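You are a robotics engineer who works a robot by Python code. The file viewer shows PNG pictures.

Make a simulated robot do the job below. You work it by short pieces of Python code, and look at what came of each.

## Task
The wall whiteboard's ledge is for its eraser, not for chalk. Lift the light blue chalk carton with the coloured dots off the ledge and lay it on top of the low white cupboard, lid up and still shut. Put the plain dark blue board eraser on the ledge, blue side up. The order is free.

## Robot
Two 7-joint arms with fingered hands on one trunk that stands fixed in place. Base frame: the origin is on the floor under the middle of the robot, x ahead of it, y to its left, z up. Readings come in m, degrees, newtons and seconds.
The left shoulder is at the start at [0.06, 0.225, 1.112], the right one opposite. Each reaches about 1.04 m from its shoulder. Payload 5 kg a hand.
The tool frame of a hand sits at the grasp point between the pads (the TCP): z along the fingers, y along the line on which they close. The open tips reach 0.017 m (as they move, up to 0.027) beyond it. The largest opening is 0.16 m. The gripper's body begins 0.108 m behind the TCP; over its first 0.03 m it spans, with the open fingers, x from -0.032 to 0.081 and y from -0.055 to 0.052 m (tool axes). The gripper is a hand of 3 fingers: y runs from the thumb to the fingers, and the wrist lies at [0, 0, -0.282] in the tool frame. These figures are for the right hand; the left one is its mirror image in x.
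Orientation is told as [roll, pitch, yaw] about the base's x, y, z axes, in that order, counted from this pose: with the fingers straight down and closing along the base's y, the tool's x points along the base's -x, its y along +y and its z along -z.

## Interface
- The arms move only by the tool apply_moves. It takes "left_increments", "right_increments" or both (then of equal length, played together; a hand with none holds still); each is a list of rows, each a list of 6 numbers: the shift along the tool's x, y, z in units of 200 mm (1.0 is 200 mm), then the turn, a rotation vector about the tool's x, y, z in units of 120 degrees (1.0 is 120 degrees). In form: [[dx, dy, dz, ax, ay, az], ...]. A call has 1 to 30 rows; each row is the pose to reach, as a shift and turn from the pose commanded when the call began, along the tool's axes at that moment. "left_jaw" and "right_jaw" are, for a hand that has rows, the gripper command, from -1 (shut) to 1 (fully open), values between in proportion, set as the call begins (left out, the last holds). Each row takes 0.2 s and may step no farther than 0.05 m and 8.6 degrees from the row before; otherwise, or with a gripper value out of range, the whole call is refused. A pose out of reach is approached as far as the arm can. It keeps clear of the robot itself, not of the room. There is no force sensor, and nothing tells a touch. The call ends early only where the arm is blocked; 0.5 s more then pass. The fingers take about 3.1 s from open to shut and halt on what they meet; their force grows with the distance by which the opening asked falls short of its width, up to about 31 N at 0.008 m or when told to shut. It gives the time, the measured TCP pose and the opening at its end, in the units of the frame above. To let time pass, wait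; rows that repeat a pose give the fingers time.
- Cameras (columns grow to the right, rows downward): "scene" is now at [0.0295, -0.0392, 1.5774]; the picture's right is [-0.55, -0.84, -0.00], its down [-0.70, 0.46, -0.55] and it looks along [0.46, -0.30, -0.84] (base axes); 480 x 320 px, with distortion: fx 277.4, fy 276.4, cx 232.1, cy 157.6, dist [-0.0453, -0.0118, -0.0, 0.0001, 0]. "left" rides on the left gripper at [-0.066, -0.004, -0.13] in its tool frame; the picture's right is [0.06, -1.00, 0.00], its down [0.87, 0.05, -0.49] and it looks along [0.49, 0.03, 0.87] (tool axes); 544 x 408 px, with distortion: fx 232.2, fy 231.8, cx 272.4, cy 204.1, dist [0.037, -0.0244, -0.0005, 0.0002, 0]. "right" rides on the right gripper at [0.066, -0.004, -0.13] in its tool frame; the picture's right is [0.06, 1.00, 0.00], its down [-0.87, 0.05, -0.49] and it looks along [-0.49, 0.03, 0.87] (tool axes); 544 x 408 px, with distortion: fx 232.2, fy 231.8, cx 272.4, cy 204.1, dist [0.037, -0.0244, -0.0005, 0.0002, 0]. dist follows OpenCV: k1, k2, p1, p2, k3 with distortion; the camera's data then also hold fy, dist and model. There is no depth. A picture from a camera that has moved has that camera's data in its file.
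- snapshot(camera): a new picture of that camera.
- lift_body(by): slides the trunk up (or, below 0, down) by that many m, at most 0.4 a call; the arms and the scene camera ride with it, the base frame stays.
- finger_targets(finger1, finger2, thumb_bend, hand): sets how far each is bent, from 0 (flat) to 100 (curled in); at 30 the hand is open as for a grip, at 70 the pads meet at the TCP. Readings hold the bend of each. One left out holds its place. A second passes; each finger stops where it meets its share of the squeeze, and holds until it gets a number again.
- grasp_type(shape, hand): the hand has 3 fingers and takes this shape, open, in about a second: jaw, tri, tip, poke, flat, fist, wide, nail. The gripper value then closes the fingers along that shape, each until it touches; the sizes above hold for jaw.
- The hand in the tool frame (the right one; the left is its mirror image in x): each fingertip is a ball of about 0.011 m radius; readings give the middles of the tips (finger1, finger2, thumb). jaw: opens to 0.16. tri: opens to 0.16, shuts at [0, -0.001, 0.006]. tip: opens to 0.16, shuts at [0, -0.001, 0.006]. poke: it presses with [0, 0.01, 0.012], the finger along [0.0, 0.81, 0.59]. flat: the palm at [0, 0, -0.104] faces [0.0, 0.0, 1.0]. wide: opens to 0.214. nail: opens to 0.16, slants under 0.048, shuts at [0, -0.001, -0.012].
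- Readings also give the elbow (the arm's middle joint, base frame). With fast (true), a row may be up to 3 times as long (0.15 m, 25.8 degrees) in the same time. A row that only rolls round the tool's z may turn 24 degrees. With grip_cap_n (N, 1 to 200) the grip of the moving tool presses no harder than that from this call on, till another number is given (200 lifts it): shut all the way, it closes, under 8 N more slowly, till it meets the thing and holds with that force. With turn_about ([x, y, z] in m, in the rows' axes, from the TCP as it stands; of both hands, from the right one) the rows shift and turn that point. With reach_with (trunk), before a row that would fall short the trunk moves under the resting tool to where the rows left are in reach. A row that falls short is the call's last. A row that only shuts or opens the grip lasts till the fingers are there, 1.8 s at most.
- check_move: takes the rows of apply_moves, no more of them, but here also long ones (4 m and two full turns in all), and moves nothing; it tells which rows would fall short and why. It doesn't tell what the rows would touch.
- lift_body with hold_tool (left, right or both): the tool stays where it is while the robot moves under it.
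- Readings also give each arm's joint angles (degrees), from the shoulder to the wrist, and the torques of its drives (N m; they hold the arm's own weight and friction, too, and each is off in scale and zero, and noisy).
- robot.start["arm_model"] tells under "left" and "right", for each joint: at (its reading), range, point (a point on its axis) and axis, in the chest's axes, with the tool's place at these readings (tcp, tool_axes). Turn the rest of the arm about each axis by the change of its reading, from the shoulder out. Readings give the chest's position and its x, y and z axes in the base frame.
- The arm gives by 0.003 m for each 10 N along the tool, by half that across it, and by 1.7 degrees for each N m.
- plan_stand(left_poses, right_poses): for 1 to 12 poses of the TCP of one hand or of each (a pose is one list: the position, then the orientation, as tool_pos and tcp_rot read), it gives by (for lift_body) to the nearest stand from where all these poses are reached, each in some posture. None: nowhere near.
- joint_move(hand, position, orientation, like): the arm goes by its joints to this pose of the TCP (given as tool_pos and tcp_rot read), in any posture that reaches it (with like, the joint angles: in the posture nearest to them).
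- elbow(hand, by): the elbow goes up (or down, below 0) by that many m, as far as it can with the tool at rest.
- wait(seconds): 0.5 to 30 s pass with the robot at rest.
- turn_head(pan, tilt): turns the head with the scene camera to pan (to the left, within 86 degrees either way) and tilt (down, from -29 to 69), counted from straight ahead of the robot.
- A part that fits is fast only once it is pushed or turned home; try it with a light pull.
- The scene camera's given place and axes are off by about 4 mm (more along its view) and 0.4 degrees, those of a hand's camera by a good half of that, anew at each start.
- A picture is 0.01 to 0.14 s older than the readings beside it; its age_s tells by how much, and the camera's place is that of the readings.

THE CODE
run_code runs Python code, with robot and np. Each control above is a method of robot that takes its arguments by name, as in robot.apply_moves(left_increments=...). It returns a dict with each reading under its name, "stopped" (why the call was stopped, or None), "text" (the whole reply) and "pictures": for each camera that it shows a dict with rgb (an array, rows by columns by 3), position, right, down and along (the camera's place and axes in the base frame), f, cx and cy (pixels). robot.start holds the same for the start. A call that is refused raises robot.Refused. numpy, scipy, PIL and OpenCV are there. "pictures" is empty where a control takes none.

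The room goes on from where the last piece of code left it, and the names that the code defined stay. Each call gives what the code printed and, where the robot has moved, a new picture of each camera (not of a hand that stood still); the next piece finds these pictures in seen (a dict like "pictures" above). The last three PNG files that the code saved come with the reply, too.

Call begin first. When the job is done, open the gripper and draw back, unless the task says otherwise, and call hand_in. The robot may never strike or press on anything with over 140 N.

Request:
begin()

```text
The code runs in /workdir/runs/start0.
t: 0.0
left_tool_pos: [0.5278, -0.0663, 1.0487]
left_tcp_rot: [0.0, 0.0, 0.0]
left_finger_gap: 0.1598
left_shape: jaw
left_bend: [30.0, 30.0, 30.0]
left_fingertips: [[-0.0146, 0.0911, 0.0057], [0.0145, 0.0915, 0.0058], [-0.0008, -0.0913, 0.0046]]
left_joint angles: [-43.7, 38.7, -10.6, 89.5, -32.2, 75.8, 109.2]
left_joint torques: [-8.79, -15.28, 4.48, -6.2, -0.07, 0.03, -0.17]
left_elbow: [0.269, 0.1458, 1.4478]
right_tool_pos: [0.5074, -0.5713, 1.0046]
right_tcp_rot: [0.1, -0.1, 0.0]
right_finger_gap: 0.1597
right_shape: jaw
right_bend: [30.0, 30.0, 30.0]
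right_fingertips: [[0.0145, 0.0904, 0.0073], [-0.0149, 0.0901, 0.0068], [0.0003, -0.0918, 0.0055]]
right_joint angles: [39.9, 20.3, 12.3, 89.7, -45.1, 73.7, -129.3]
right_joint torques: [-8.63, -24.63, 3.53, -7.2, 0.01, 0.0, 0.02]
right_elbow: [0.2029, -0.4482, 1.4158]
trunk travel left (down, up): [-0.5, 0.09]
chest position: [0.0005, -0.0006, 1.112]
chest axes: [[1.0, 0.0, -0.0001], [0.0, 1.0, 0.0002], [0.0001, -0.0002, 1.0]]
head pan, tilt: [-33.3, 56.7]
at 0 s; pictures: scene, right, left
```

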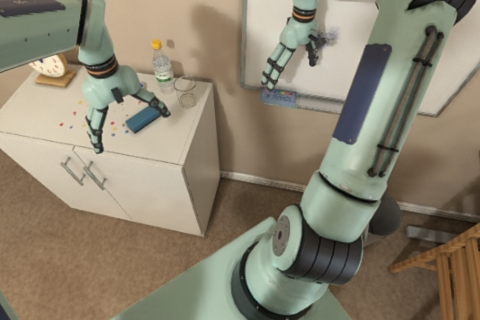

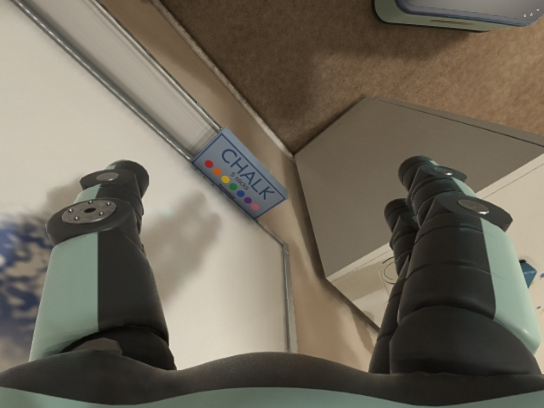

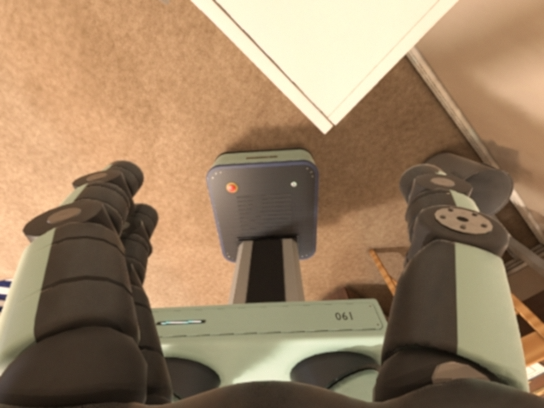

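```python
import numpy as np, cv2
from PIL import Image
print(robot.start.keys())
for k,p in robot.start['pictures'].items():
    print(k,{a:b for a,b in p.items() if a!='rgb'})
print(robot.start['arm_model'])
def save(p,name,scale=3,box=None):
    im=p['rgb'] if isinstance(p,dict) else p
    im=np.asarray(im).astype(np.uint8)
    if box is not None:
        x0,y0,x1,y1=box; im=im[y0:y1,x0:x1]
    im=cv2.resize(im,None,fx=scale,fy=scale,interpolation=cv2.INTER_CUBIC)
    Image.fromarray(im).save(name)
P=robot.start['pictures']
save(P['scene'],'a.png',3)
save(P['right'],'b.png',2.5)
```

```text
dict_keys(['stopped', 'text', 't', 'left_tool_pos', 'left_tcp_rot', 'left_finger_gap', 'left_shape', 'left_bend', 'left_fingertips', 'left_joint angles', 'left_joint torques', 'left_elbow', 'right_tool_pos', 'right_tcp_rot', 'right_finger_gap', 'right_shape', 'right_bend', 'right_fingertips', 'right_joint angles', 'right_joint torques', 'right_elbow', 'trunk travel left (down, up)', 'chest position', 'chest axes', 'head pan, tilt', 'pictures', 'arm_model'])
scene {'position': array([ 0.0295, -0.0392,  1.5774]), 'right': array([-5.487e-01, -8.360e-01, -1.000e-04]), 'down': array([-0.6988,  0.4587, -0.5489]), 'along': array([ 0.4589, -0.3011, -0.8359]), 'f': 277.4, 'cx': 232.1, 'cy': 157.6, 'fy': 276.4, 'dist': array([-0.0453, -0.0118, -0.    ,  0.0001,  0.    ]), 'model': 'radial', 'age_s': 0.108}
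right {'position': array([ 0.4412, -0.5754,  1.1331]), 'right': array([-6.220e-02,  9.981e-01,  4.000e-04]), 'down': array([0.8693, 0.054 , 0.4913]), 'along': array([ 0.4903,  0.0309, -0.871 ]), 'f': 232.2, 'cx': 272.4, 'cy': 204.1, 'fy': 231.8, 'dist': array([ 0.037 , -0.0244, -0.0005,  0.0002,  0.    ]), 'model': 'radial', 'age_s': 0.132}
left {'position': array([ 0.5928, -0.0708,  1.1776]), 'right': array([-6.32e-02, -9.98e-01,  1.00e-04]), 'down': array([-0.869 ,  0.0552,  0.4916]), 'along': array([-0.4906,  0.0309, -0.8708]), 'f': 232.2, 'cx': 272.4, 'cy': 204.1, 'fy': 231.8, 'dist': array([ 0.037 , -0.0244, -0.0005,  0.0002,  0.    ]), 'model': 'radial', 'age_s': 0.114}
{'left': {'at': [-43.66, 38.75, -10.55, 89.47, -32.16, 75.83, 109.2], 'range': [[-129.0, 129.0], [-84.0, 118.0], [-147.0, 147.0], [2.0, 147.0], [-164.0, 164.0], [-164.0, 164.0], [-172.0, 172.0]], 'point': [[0.0599, 0.1664, -0.1604], [0.0599, 0.225, 0.0001], [0.1145, 0.2083, 0.1062], [0.2683, 0.1467, 0.3367], [0.3631, 0.0754, 0.3221], [0.5278, -0.0652, 0.2179], [0.5278, -0.0652, 0.1479]], 'axis': [[-0.0001, 0.343, 0.9393], [0.6904, 0.6796, -0.2481], [-0.4528, 0.1383, -0.8809], [0.5754, 0.8, -0.1701], [-0.6853, 0.5851, 0.4336], [0.2848, 0.8178, 0.5001], [-0.0001, 0.0001, 1.0]], 'slides': [False, False, False, False, False, False, False], 'tcp': [0.5278, -0.0652, -0.0639], 'tool_axes': [[-1.0, 0.0001, -0.0001], [0.0001, 1.0, -0.0001], [0.0001, -0.0001, -1.0]]}, 'right': {'at': [39.88, 20.34, 12.25, 89.68, -45.14, 73.71, -129.28], 'range': [[-129.0, 129.0], [-84.0, 118.0], [-147.0, 147.0], [2.0, 147.0], [-164.0, 164.0], [-164.0, 164.0], [-172.0, 172.0]], 'point': [[0.0599, -0.1661, -0.1603], [0.0599, -0.2246, 0.0001], [0.092, -0.2886, 0.0971], [0.1997, -0.4488, 0.3052], [0.3049, -0.5017, 0.2846], [0.5069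, -0.5703, 0.174], [0.507, -0.5703, 0.104]], 'axis': [[0.0001, 0.3428, -0.9394], [0.6412, 0.7209, 0.2631], [0.2667, -0.5307, 0.8045], [0.4739, 0.7991, 0.3701], [0.8407, -0.2855, -0.4601], [0.5491, 0.67, -0.4995], [0.0007, 0.0004, -1.0]], 'slides': [False, False, False, False, False, False, False], 'tcp': [0.5071, -0.5702, -0.1077], 'tool_axes': [[-1.0, 0.0008, -0.0007], [0.0008, 1.0, 0.0004], [0.0007, 0.0004, -1.0]]}}
at 0 s; pictures: a.png, b.png
```

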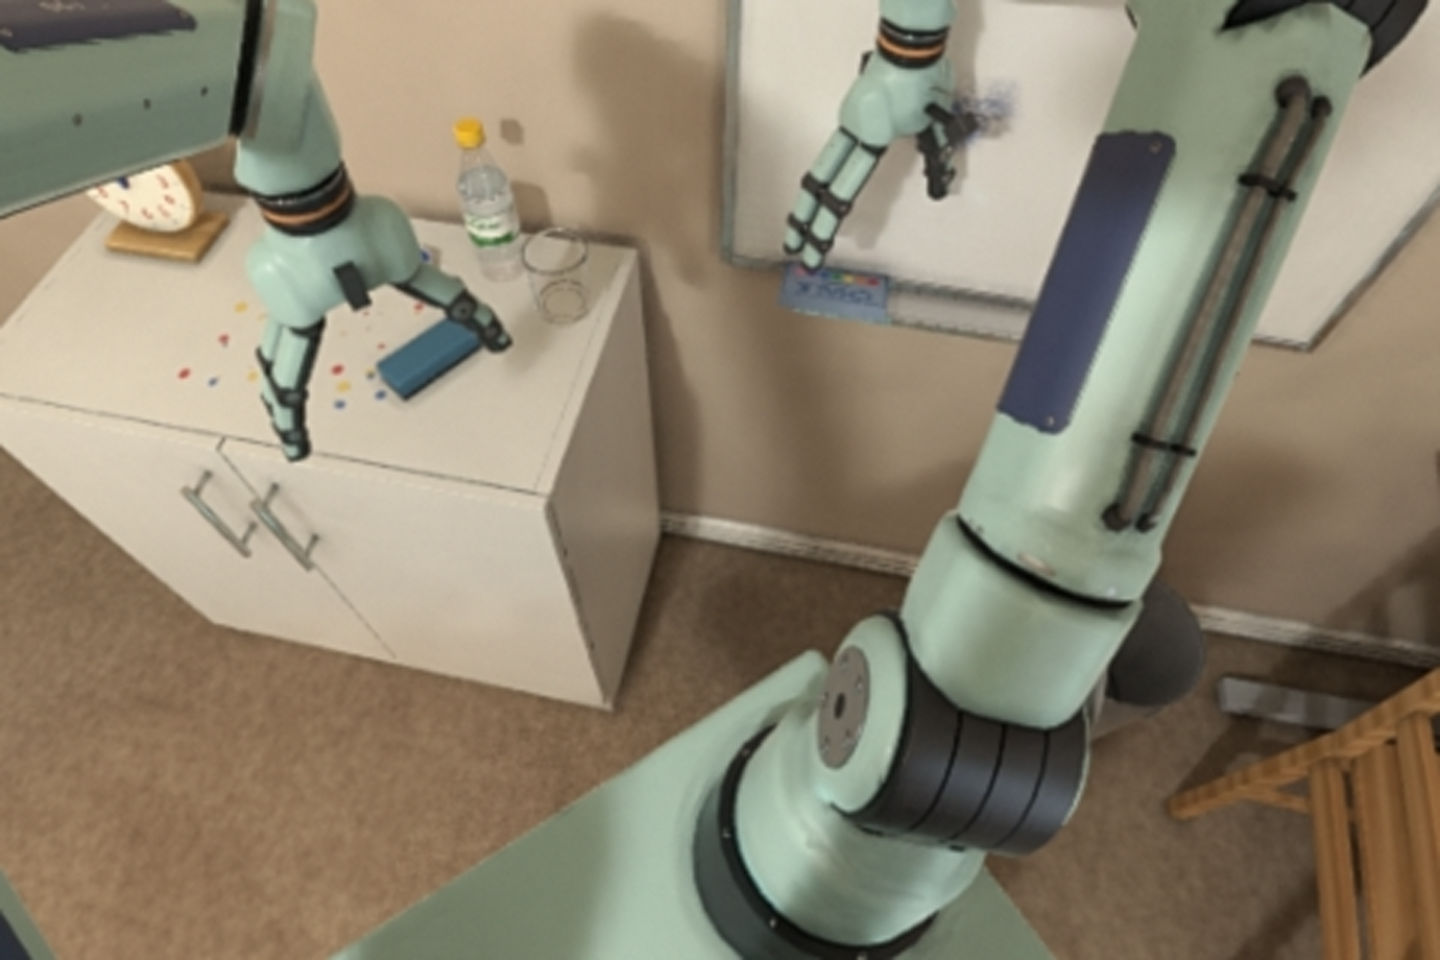

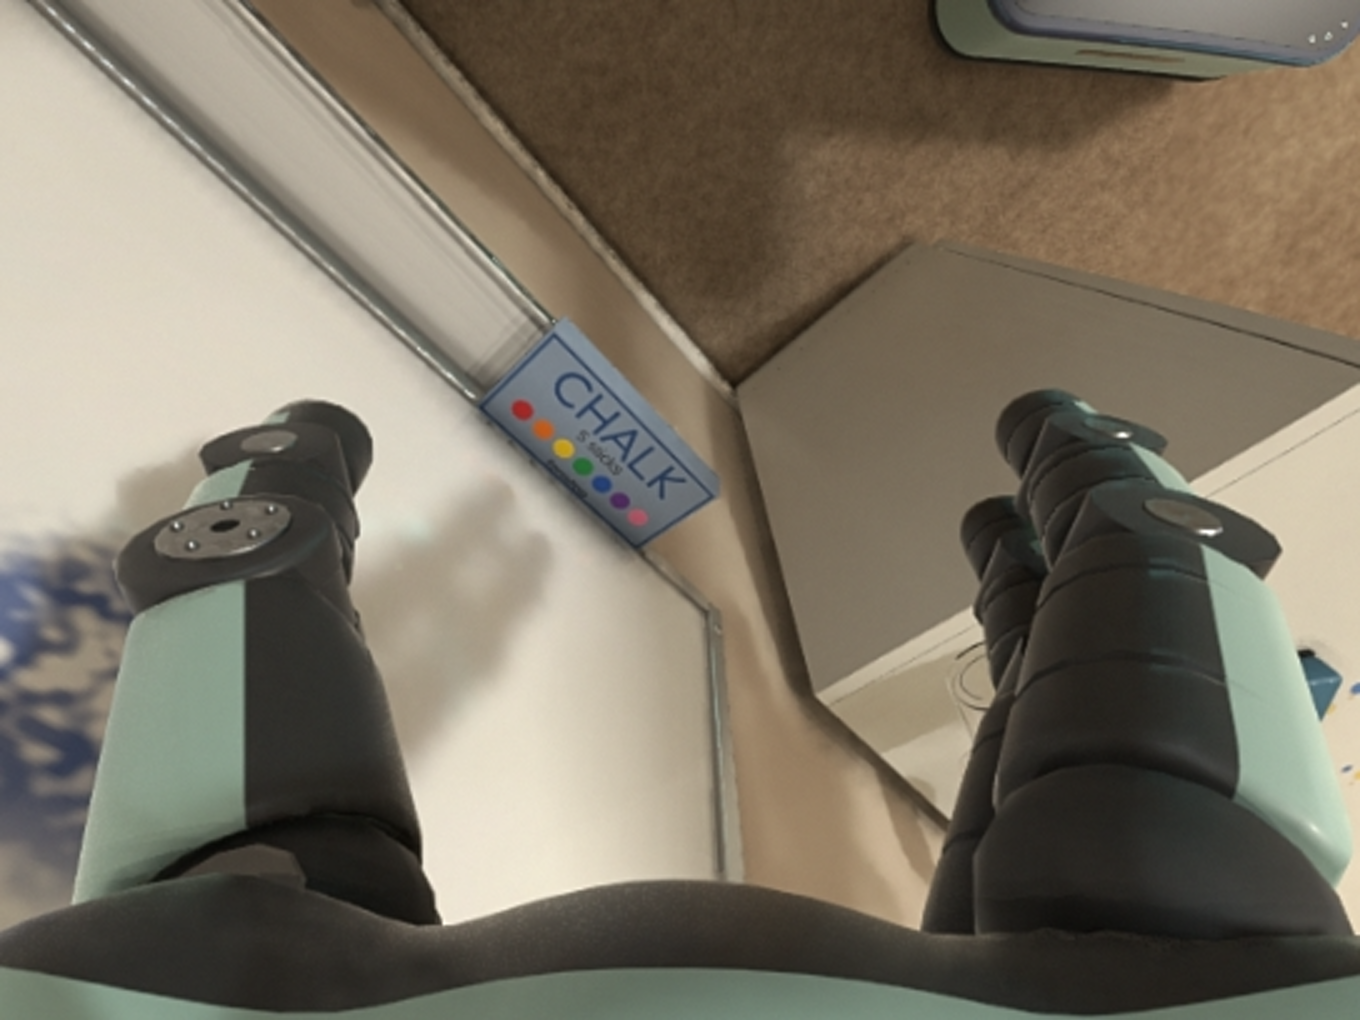

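```python
from scipy.spatial.transform import Rotation as Rot
np.set_printoptions(precision=4,suppress=True)
def Kd(p):
    K=np.array([[p['f'],0,p['cx']],[0,p.get('fy',p['f']),p['cy']],[0,0,1.]])
    return K,np.array(p['dist'],float)
def Rc(p):
    R=np.array([p['right'],p['down'],p['along']],float).T
    U,_,Vt=np.linalg.svd(R); return U@Vt
def ray(p,uv):
    K,d=Kd(p)
    x=cv2.undistortPointsIter(np.array([[uv]],float),K,d,None,None,(cv2.TERM_CRITERIA_COUNT|cv2.TERM_CRITERIA_EPS,50,1e-9))[0,0]
    v=Rc(p)@np.array([x[0],x[1],1.]); return np.array(p['position'],float),v/np.linalg.norm(v)
def onz(p,uv,z):
    o,v=ray(p,uv); return o+v*(z-o[2])/v[2]
def onplane(p,uv,pt,n):
    o,v=ray(p,uv); return o+v*np.dot(np.array(pt)-o,n)/np.dot(v,n)
def tri(obs):
    A=np.zeros((3,3));b=np.zeros(3);rs=[]
    for p,uv in obs:
        o,v=ray(p,uv);M=np.eye(3)-np.outer(v,v);A+=M;b+=M@o;rs.append((o,M))
    X=np.linalg.solve(A,b)
    return X,np.array([np.linalg.norm(M@(X-o)) for o,M in rs])
def proj(p,X):
    K,d=Kd(p);X=np.atleast_2d(np.array(X,float))
    Xc=(X-np.array(p['position']))@Rc(p)
    uv,_=cv2.projectPoints(Xc,np.zeros(3),np.zeros(3),K,d)
    return uv[:,0]
def s(u,v,k,x0=0,y0=0): return ((u+.5)/k-.5+x0,(v+.5)/k-.5+y0)
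S0,R0,L0=P['scene'],P['right'],P['left']
print('cupboard back right top',tri([(S0,s(637,249,3)),(R0,s(812,697,2.5))]))
print('cupboard front right top',tri([(S0,s(547,497,3)),(L0,(326,133))]))
print('cupboard front right bot',tri([(S0,s(611,708,3)),(R0,s(915,243,2.5))]))
print('cupboard back right bot',tri([(S0,s(661,533,3)),(R0,s(735,388,2.5))]))
print('board LL',tri([(S0,s(724,262,3)),(R0,s(718,607,2.5))]))
print('carton a',tri([(S0,s(890,278,3)),(R0,s(480,405,2.5))]))
print('carton b',tri([(S0,s(888,308,3)),(R0,s(555,333,2.5))]))
print('carton c',tri([(S0,s(780,297,3)),(R0,s(716,495,2.5))]))
save(S0,'a.png',10,(240,70,360,130))
save(S0,'b.png',8,(70,30,220,170))
save(R0,'c.png',8,(170,110,310,250))
```

```text
cupboard back right top (array([ 0.7986, -0.4487,  0.8028]), array([0.0058, 0.0058]))
cupboard front right top (array([ 0.5084, -0.154 ,  0.8184]), array([0.0073, 0.0073]))
cupboard front right bot (array([ 0.5144, -0.1719,  0.0459]), array([0.0066, 0.0066]))
cupboard back right bot (array([ 0.7837, -0.4485,  0.0406]), array([0.0061, 0.0061]))
board LL (array([ 0.7103, -0.532 ,  0.8055]), array([0.0059, 0.0059]))
carton a (array([ 0.5517, -0.6756,  0.835 ]), array([0.0008, 0.0008]))
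carton b (array([ 0.5093, -0.6333,  0.8412]), array([0., 0.]))
carton c (array([ 0.6052, -0.5438,  0.8256]), array([0.0029, 0.0029]))
at 0 s; pictures: a.png, b.png, c.png
```

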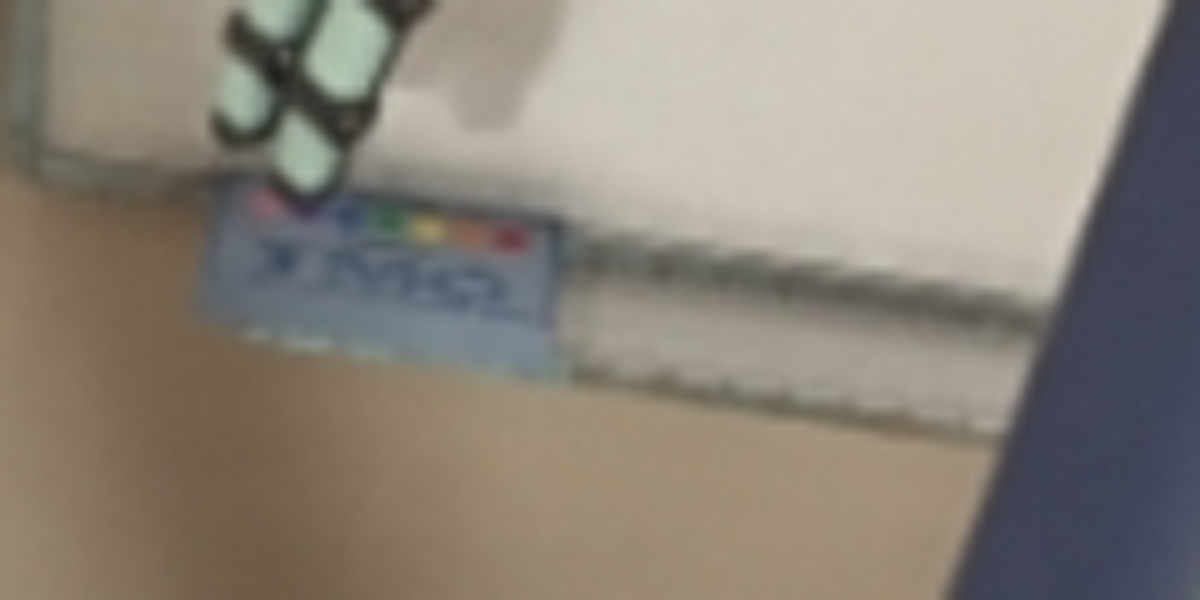

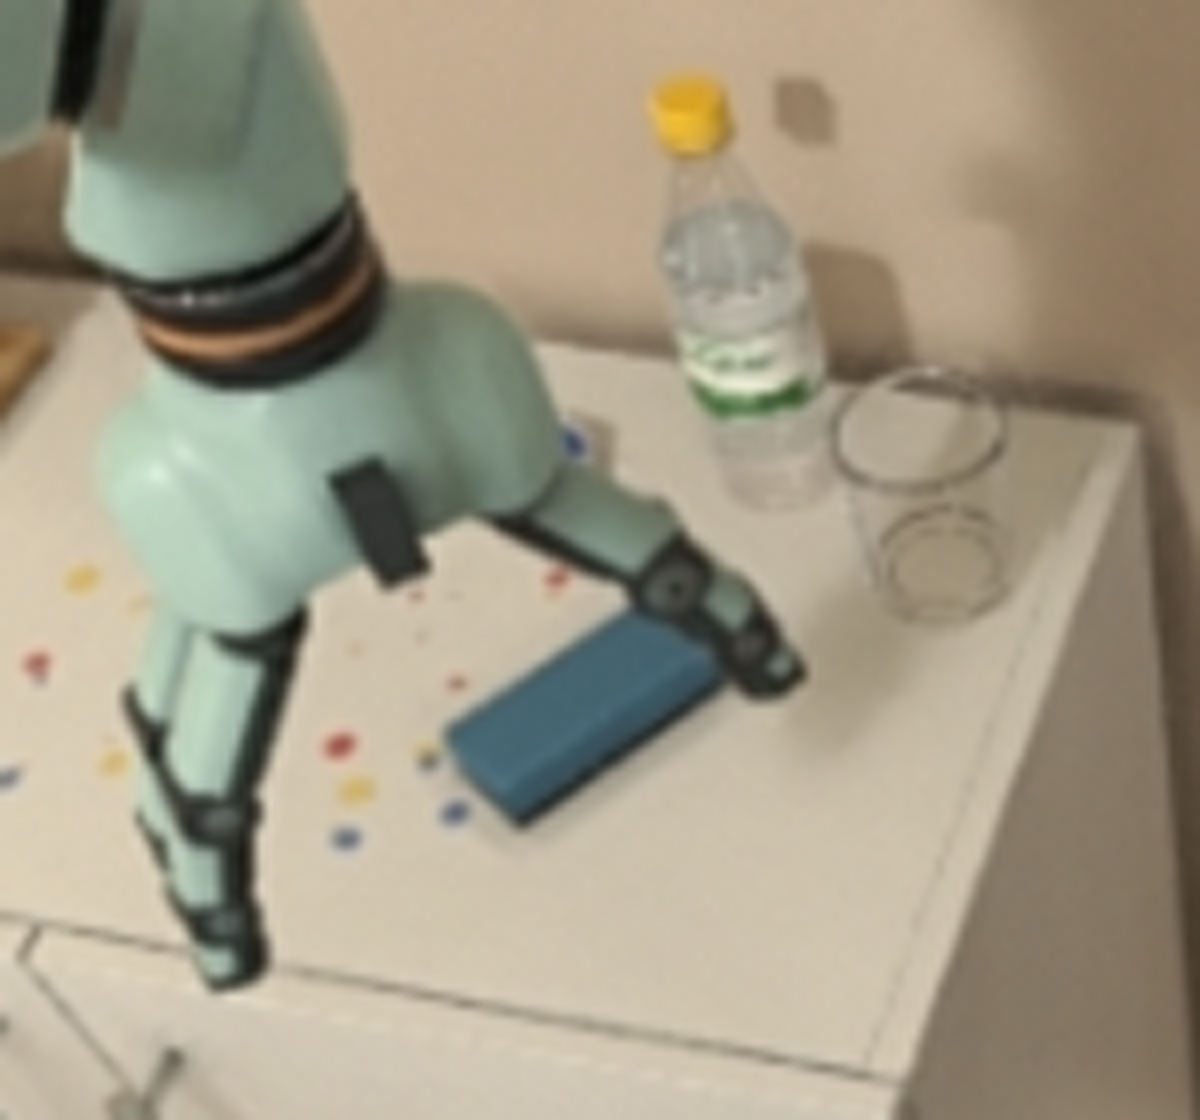

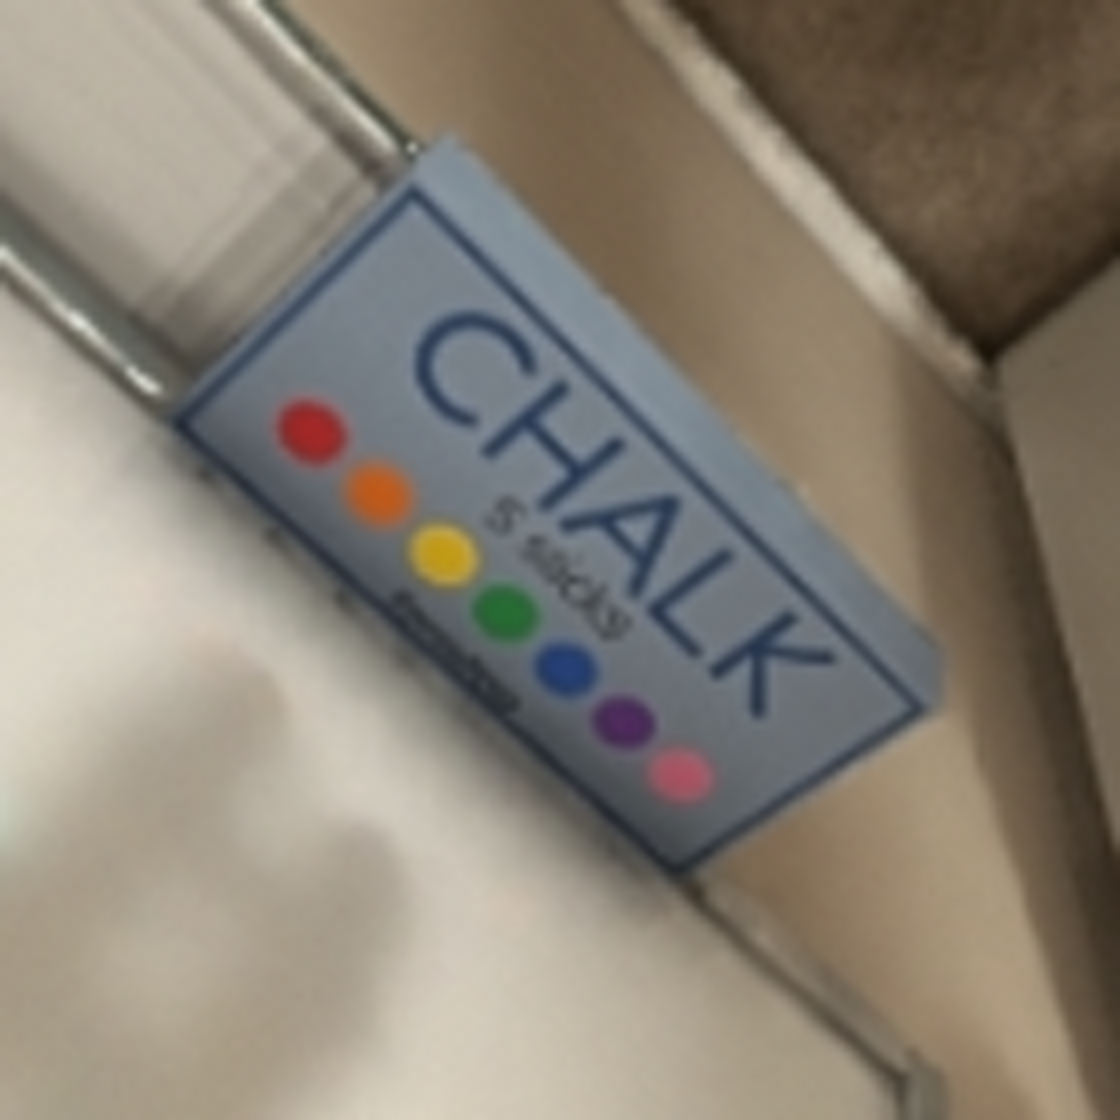

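```python
RZ=np.diag([-1.,1,-1])
def R_of(rpy): return Rot.from_euler('xyz',rpy,degrees=True).as_matrix()@RZ
def rpy_of(R): return Rot.from_matrix(R@RZ).as_euler('xyz',degrees=True)
last=robot.start
cmd={h:(np.array(last[h+'_tool_pos']),R_of(last[h+'_tcp_rot'])) for h in('left','right')}
def sync(h,r=None):
    r=r or last
    cmd[h]=(np.array(r[h+'_tool_pos']),R_of(r[h+'_tcp_rot']))
def rows_to(h,wps,step=0.03,astep=6.0,start=None):
    p0,R0_=start or cmd[h]; rows=[];pa,Ra=p0,R0_
    for pb,Rb in wps:
        pb=np.array(pb,float); Rb=Ra if Rb is None else Rb
        rv=Rot.from_matrix(Ra.T@Rb).as_rotvec()
        n=max(1,int(np.ceil(max(np.linalg.norm(pb-pa)/step,np.degrees(np.linalg.norm(rv))/astep))))
        for i in range(1,n+1):
            t=i/n; p=pa+(pb-pa)*t; R=Ra@Rot.from_rotvec(rv*t).as_matrix()
            rows.append((p,R))
        pa,Ra=pb,Rb
    return rows
def enc(h,poses):
    p0,R0_=cmd[h]
    return [list(map(float,np.r_[R0_.T@(p-p0)/0.2,np.degrees(Rot.from_matrix(R0_.T@R).as_rotvec())/120])) for p,R in poses]
def show(r,h):
    print(h,'pos',np.array(r[h+'_tool_pos']),'rot',r[h+'_tcp_rot'],'gap',r[h+'_finger_gap'],'stopped',r['stopped'])
    print('   joints',r[h+'_joint angles'],'elbow',r[h+'_elbow'],'chest',r['chest position'])
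def move(h,wps,step=0.03,astep=6.0,jaw=None,hold=0,quiet=False,**kw):
    global last
    poses=rows_to(h,wps,step,astep); poses+= [poses[-1]]*hold
    while poses:
        ch,poses=poses[:30],poses[30:]
        a={h+'_increments':enc(h,ch)}
        if jaw is not None: a[h+'_jaw']=float(jaw)
        r=robot.apply_moves(**a,**kw); last=r
        err=np.linalg.norm(np.array(r[h+'_tool_pos'])-ch[-1][0])
        if r['stopped'] or err>0.008:
            print('!! stopped/short',r['stopped'],err); print(r['text']); sync(h,r); break
        cmd[h]=ch[-1]
    if not quiet: show(r,h)
    return r
def check(h,wps,step=0.1,astep=20):
    r=robot.check_move(**{h+'_increments':enc(h,rows_to(h,wps,step,astep))}); print(r['text']); return r
for nm,uv,z in [('eraser1',s(447,735,8,70,30),0.83),('eraser2',s(520,826,8,70,30),0.80),('eraser3',s(640,605,8,70,30),0.83),('glass',s(945,565,8,70,30),0.80),('bottle',s(775,470,8,70,30),0.80),('clock',s(170,240,3),0.81)]:
    print(nm,onz(S0,uv,z))
check('left',[([0.48,0.25,1.10],R_of([0,0,0]))])
r=move('left',[([0.48,0.25,1.10],R_of([0,0,0]))],step=0.04)
r=robot.turn_head(pan=-15,tilt=48); last=r
S1=r['pictures']['scene']; save(S1,'a.png',3)
```

```text
eraser1 [ 0.7772 -0.076   0.83  ]
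eraser2 [ 0.7375 -0.0853  0.8   ]
eraser3 [ 0.8028 -0.1806  0.83  ]
glass [ 0.7758 -0.3219  0.8   ]
bottle [ 0.8829 -0.2819  0.8   ]
clock [1.1839 0.0856 0.81  ]
every row is in reach
left fingertips at the last pose, as now bent (base frame): [[0.495, 0.342, 1.093], [0.465, 0.342, 1.093], [0.48, 0.159, 1.094]]
left pos [0.4801 0.2511 1.1006] rot [-0.1, -0.1, 0.1] gap 0.1598 stopped None
   joints [-28.2, 8.4, -21.3, 109.6, -40.3, 78.1, 82.9] elbow [0.1511, 0.3275, 1.493] chest [0.0004, -0.0006, 1.112]
Traceback (most recent call last):
  File "code3", line 48, in <module>
    S1=r['pictures']['scene']; save(S1,'a.png',3)
       ~~~~~~~~~~~~~^^^^^^^^^
KeyError: 'scene'
at 4 s; pictures: scene, left
```

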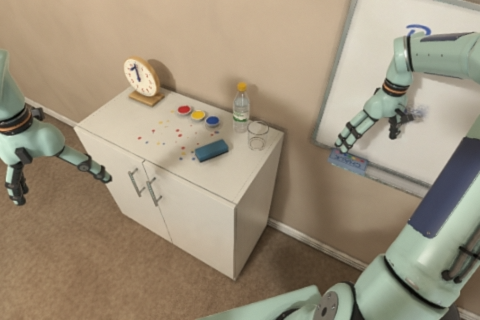

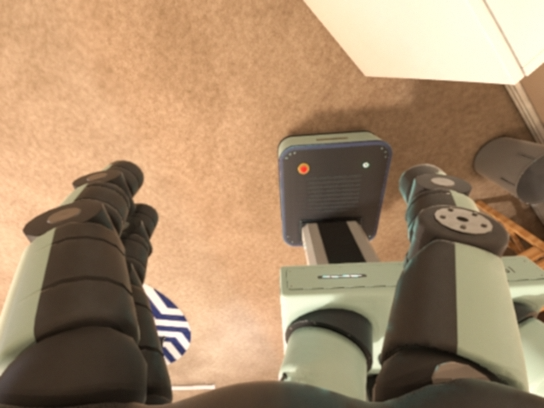

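```python
S1=seen['scene']; save(S1,'a.png',6,(100,50,300,220))
# wall frame (first guess)
def wf(ang):
    a=np.radians(ang); return np.array([np.cos(a),np.sin(a),0]),np.array([-np.sin(a),np.cos(a),0])
U,N=wf(44); Z=np.array([0,0,1.])
def Rwall(tilt,U_=None):
    # y along U (thumb at -U), z down and leaning into the wall by tilt
    U_=U if U_ is None else U_; N_=np.cross(Z,U_)
    t=np.radians(tilt); z=-Z*np.cos(t)-N_*np.sin(t); y=U_; x=np.cross(y,z)
    return np.array([x,y,z]).T
print(rpy_of(Rwall(0)),rpy_of(Rwall(20)))
C=np.array([0.578,-0.61,0.835])
tgt=C+N*0.10+Z*0.15
check('right',[(tgt,Rwall(10))])
r=move('right',[(tgt,Rwall(10))])
R1=r['pictures']['right'] if 'right' in r['pictures'] else robot.snapshot(camera='right')['pictures']['right']
save(R1,'b.png',2.5)
```

```text
[  0.   0. -46.] [ -0. -20. -46.]
every row is in reach
right fingertips at the last pose, as now bent (base frame): [[0.564, -0.465, 0.975], [0.584, -0.486, 0.98], [0.443, -0.602, 0.98]]
right pos [ 0.5082 -0.537   0.9842] rot [-0.3, -10.1, -45.9] gap 0.1598 stopped None
   joints [31.0, 14.6, 5.1, 105.5, -46.2, 52.9, -65.5] elbow [0.1797, -0.4183, 1.4437] chest [0.0005, -0.0004, 1.112]
at 6 s; pictures: scene, right, a.png, b.png
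```

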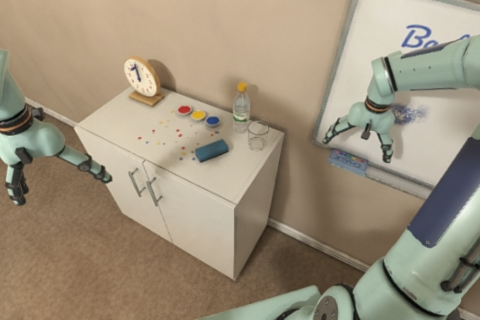

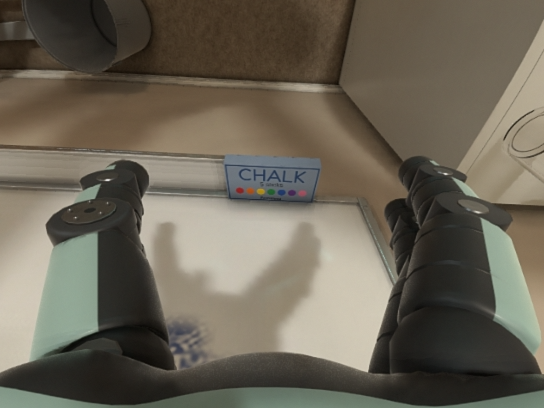

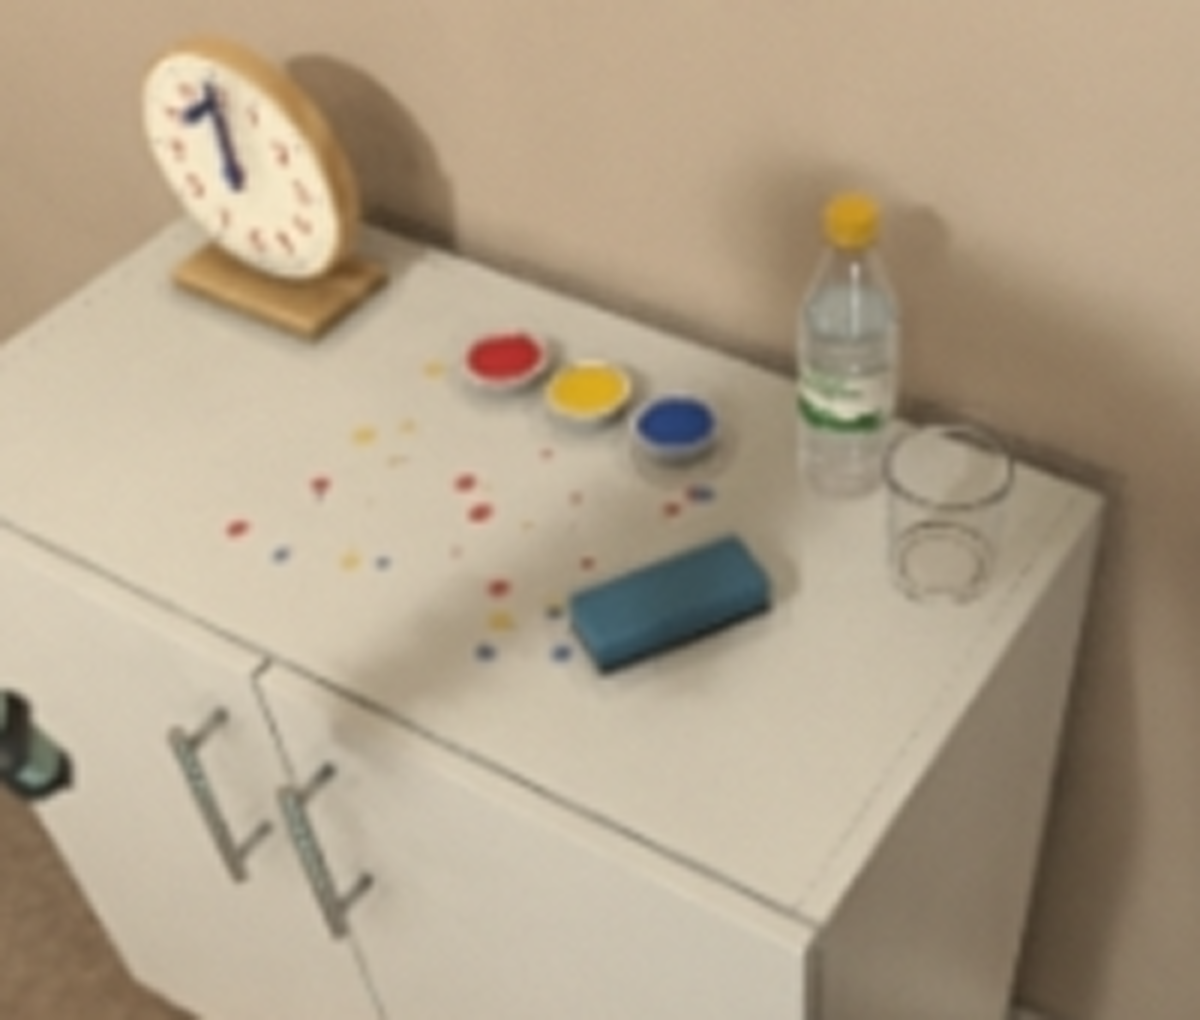

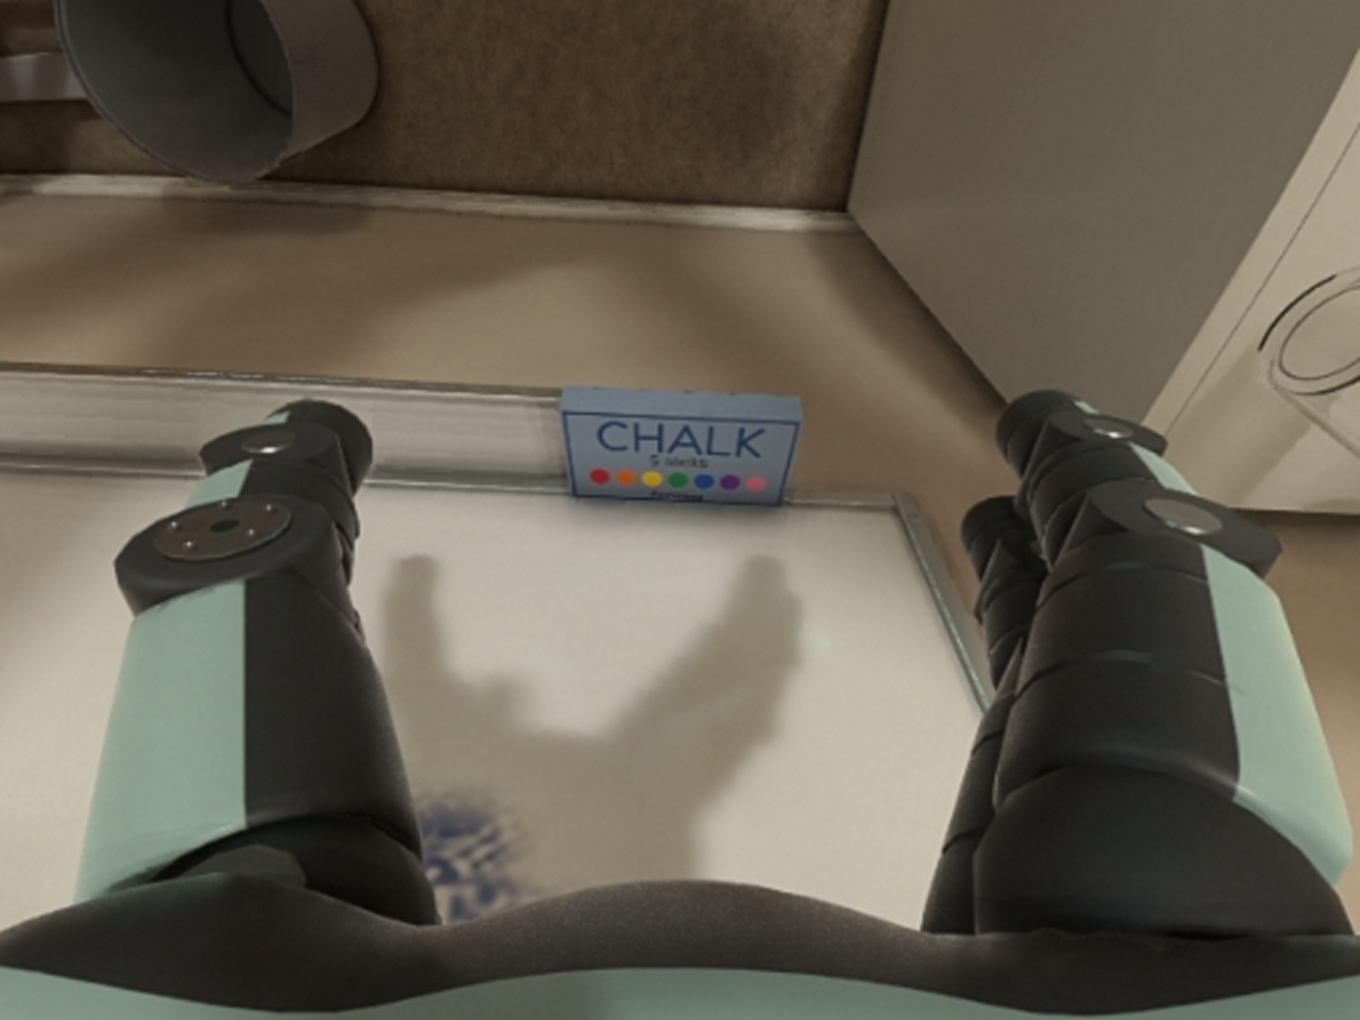

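```python
def snap(c): return robot.snapshot(camera=c)['pictures'][c]
def WF(X): X=np.array(X); return np.array([X@U,X@N,X[2]])
def FW(u,n,z): return U*u+N*n+Z*z
R1=snap('right')
save(R1,'a.png',10,(210,140,340,215))
for nm,a,b in [('a',s(177,425,8,170,110),s(575,497,2.5)),('b',s(412,186,8,170,110),s(562,411,2.5)),('c',s(925,708,8,170,110),s(800,423,2.5)),('d',s(679,876,8,170,110),s(781,506,2.5)),('red',s(311,431,8,170,110),s(599,477,2.5)),('pink',s(680,775,8,170,110),s(756,484,2.5))]:
    X,e=tri([(R0,a),(R1,b)]); print(nm,X,WF(X),e)
tgt=C+N*0.13+Z*0.03
check('right',[(tgt,Rwall(35))])
r=move('right',[(tgt,Rwall(35))])
R2=snap('right'); save(R2,'b.png',2.5)
```

```text
a [ 0.5605 -0.683   0.8148] [-0.0713 -0.8806  0.8148] [0.0005 0.0005]
b [ 0.514  -0.638   0.8216] [-0.0734 -0.816   0.8216] [0.0002 0.0002]
c [ 0.6047 -0.5457  0.8236] [ 0.056  -0.8126  0.8236] [0.0009 0.0009]
d [ 0.6516 -0.5915  0.8145] [ 0.0578 -0.8781  0.8145] [0.001 0.001]
red [ 0.5591 -0.6587  0.8172] [-0.0554 -0.8622  0.8172] [0.0005 0.0005]
pink [ 0.6264 -0.5918  0.8163] [ 0.0395 -0.8609  0.8163] [0.0008 0.0008]
every row is in reach
right fingertips at the last pose, as now bent (base frame): [[0.546, -0.447, 0.851], [0.563, -0.464, 0.868], [0.423, -0.582, 0.86]]
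right pos [ 0.4891 -0.5164  0.8656] rot [0.0, -34.9, -46.3] gap 0.1598 stopped None
   joints [23.8, 22.2, -5.0, 135.2, -143.7, 36.9, 43.9] elbow [0.23, -0.421, 1.4201] chest [0.0007, -0.0006, 1.112]
at 7 s; pictures: scene, right, a.png, b.png
```

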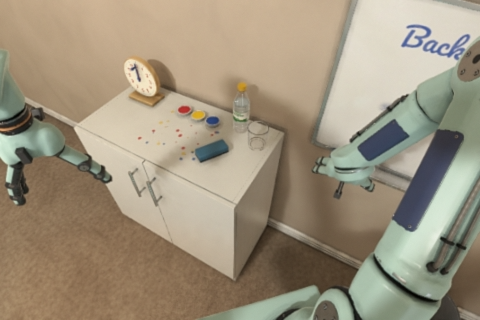

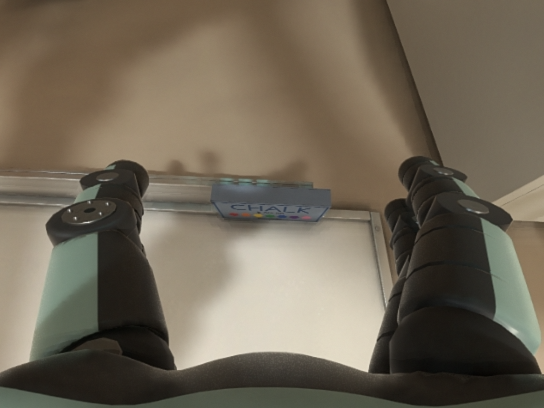

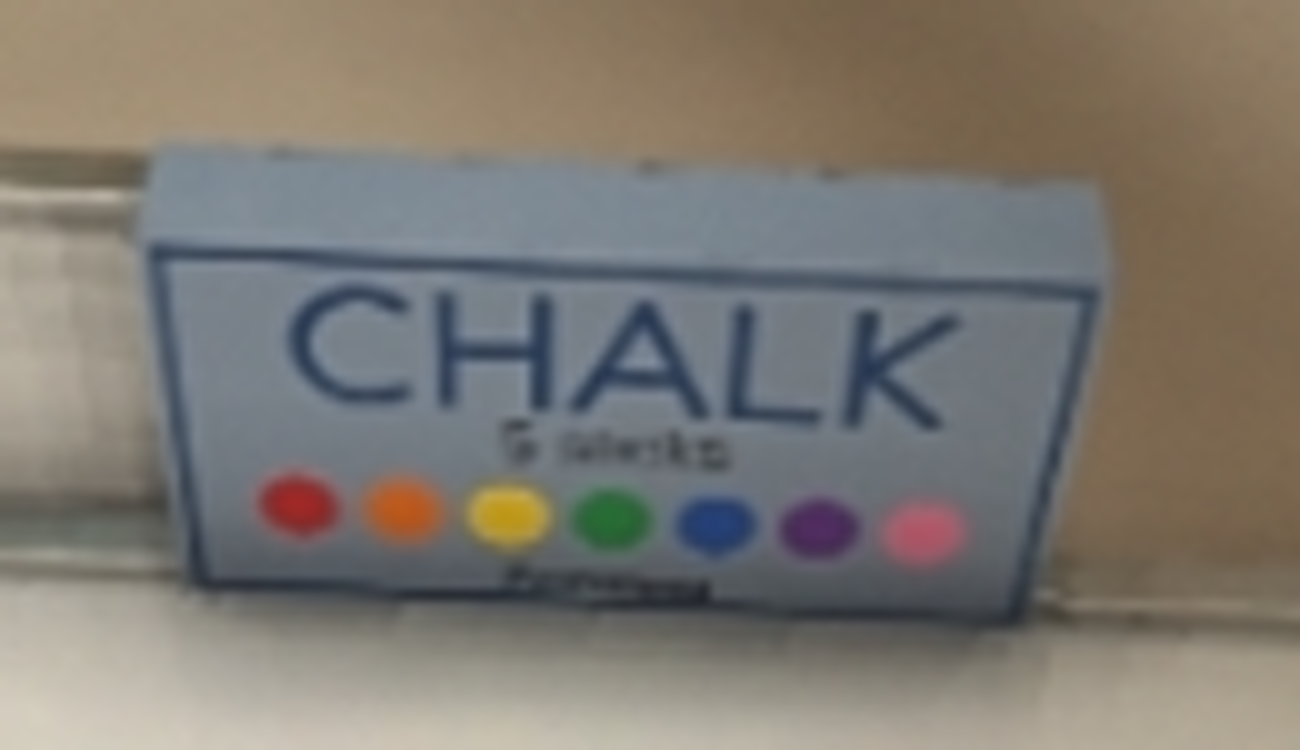

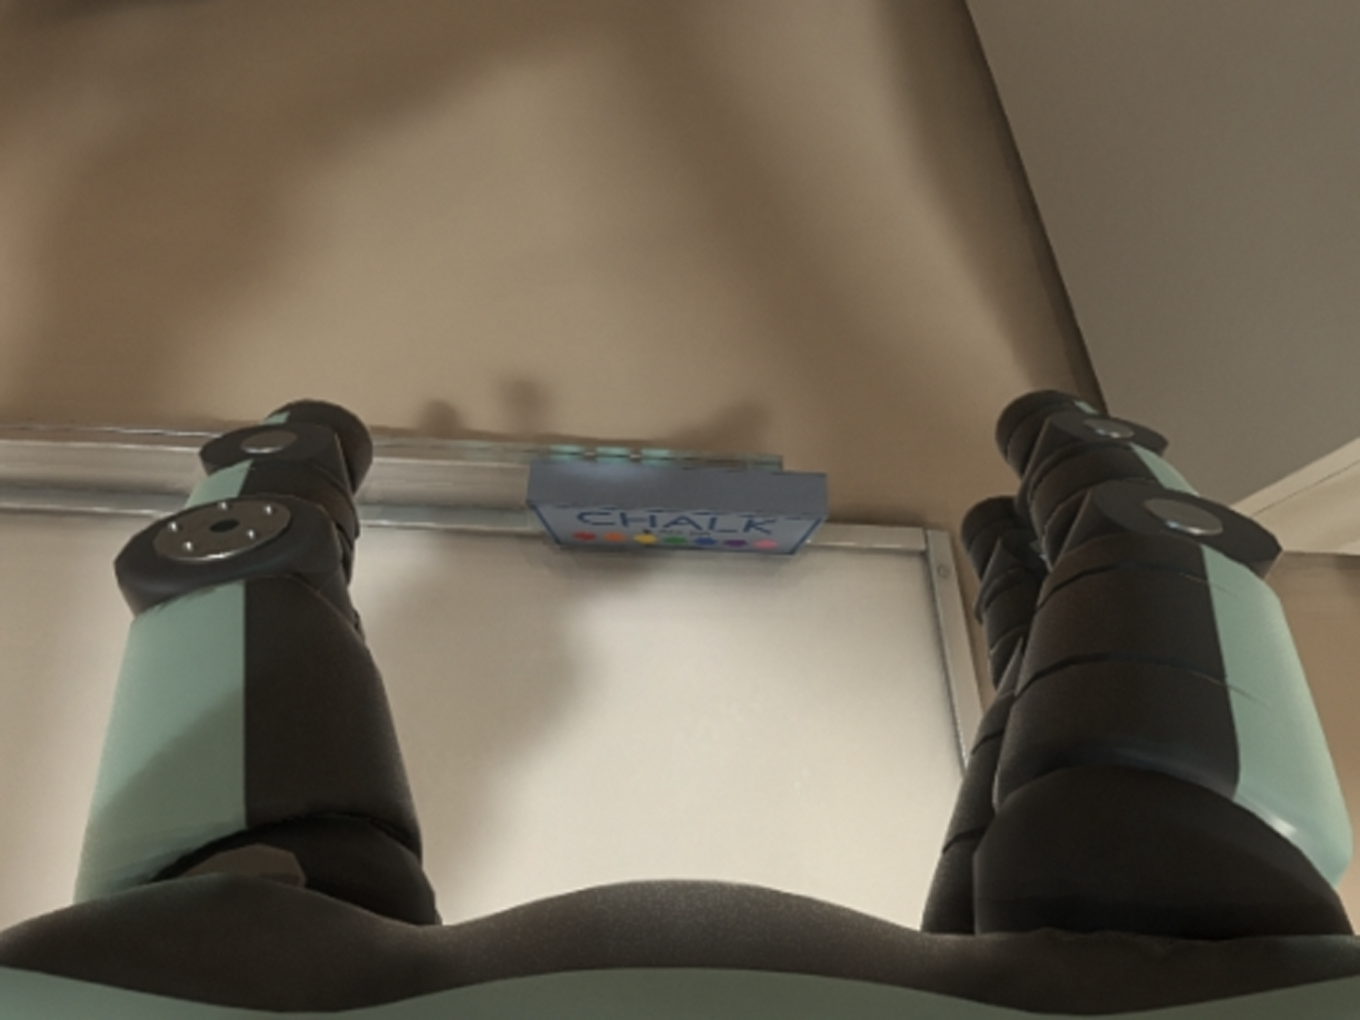

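```python
save(R2,'a.png',7,(195,160,395,240))
Rr=Rot.from_rotvec(Z*np.radians(30)).as_matrix()@Rwall(25)
tgt=FW(-0.11,-0.72,0.87)
check('right',[(tgt,Rr)])
r=move('right',[(tgt,Rr)])
R3=snap('right'); save(R3,'b.png',2.5)
```

```text
every row is in reach
right fingertips at the last pose, as now bent (base frame): [[0.435, -0.504, 0.858], [0.461, -0.511, 0.87], [0.397, -0.682, 0.865]]
right pos [ 0.4231 -0.5947  0.8699] rot [-0.1, -24.9, -15.8] gap 0.1598 stopped None
   joints [58.1, 15.7, 7.5, 125.3, -161.5, -4.4, 34.0] elbow [0.1394, -0.4671, 1.4249] chest [0.0006, -0.0003, 1.1121]
at 9 s; pictures: scene, right, a.png, b.png
```

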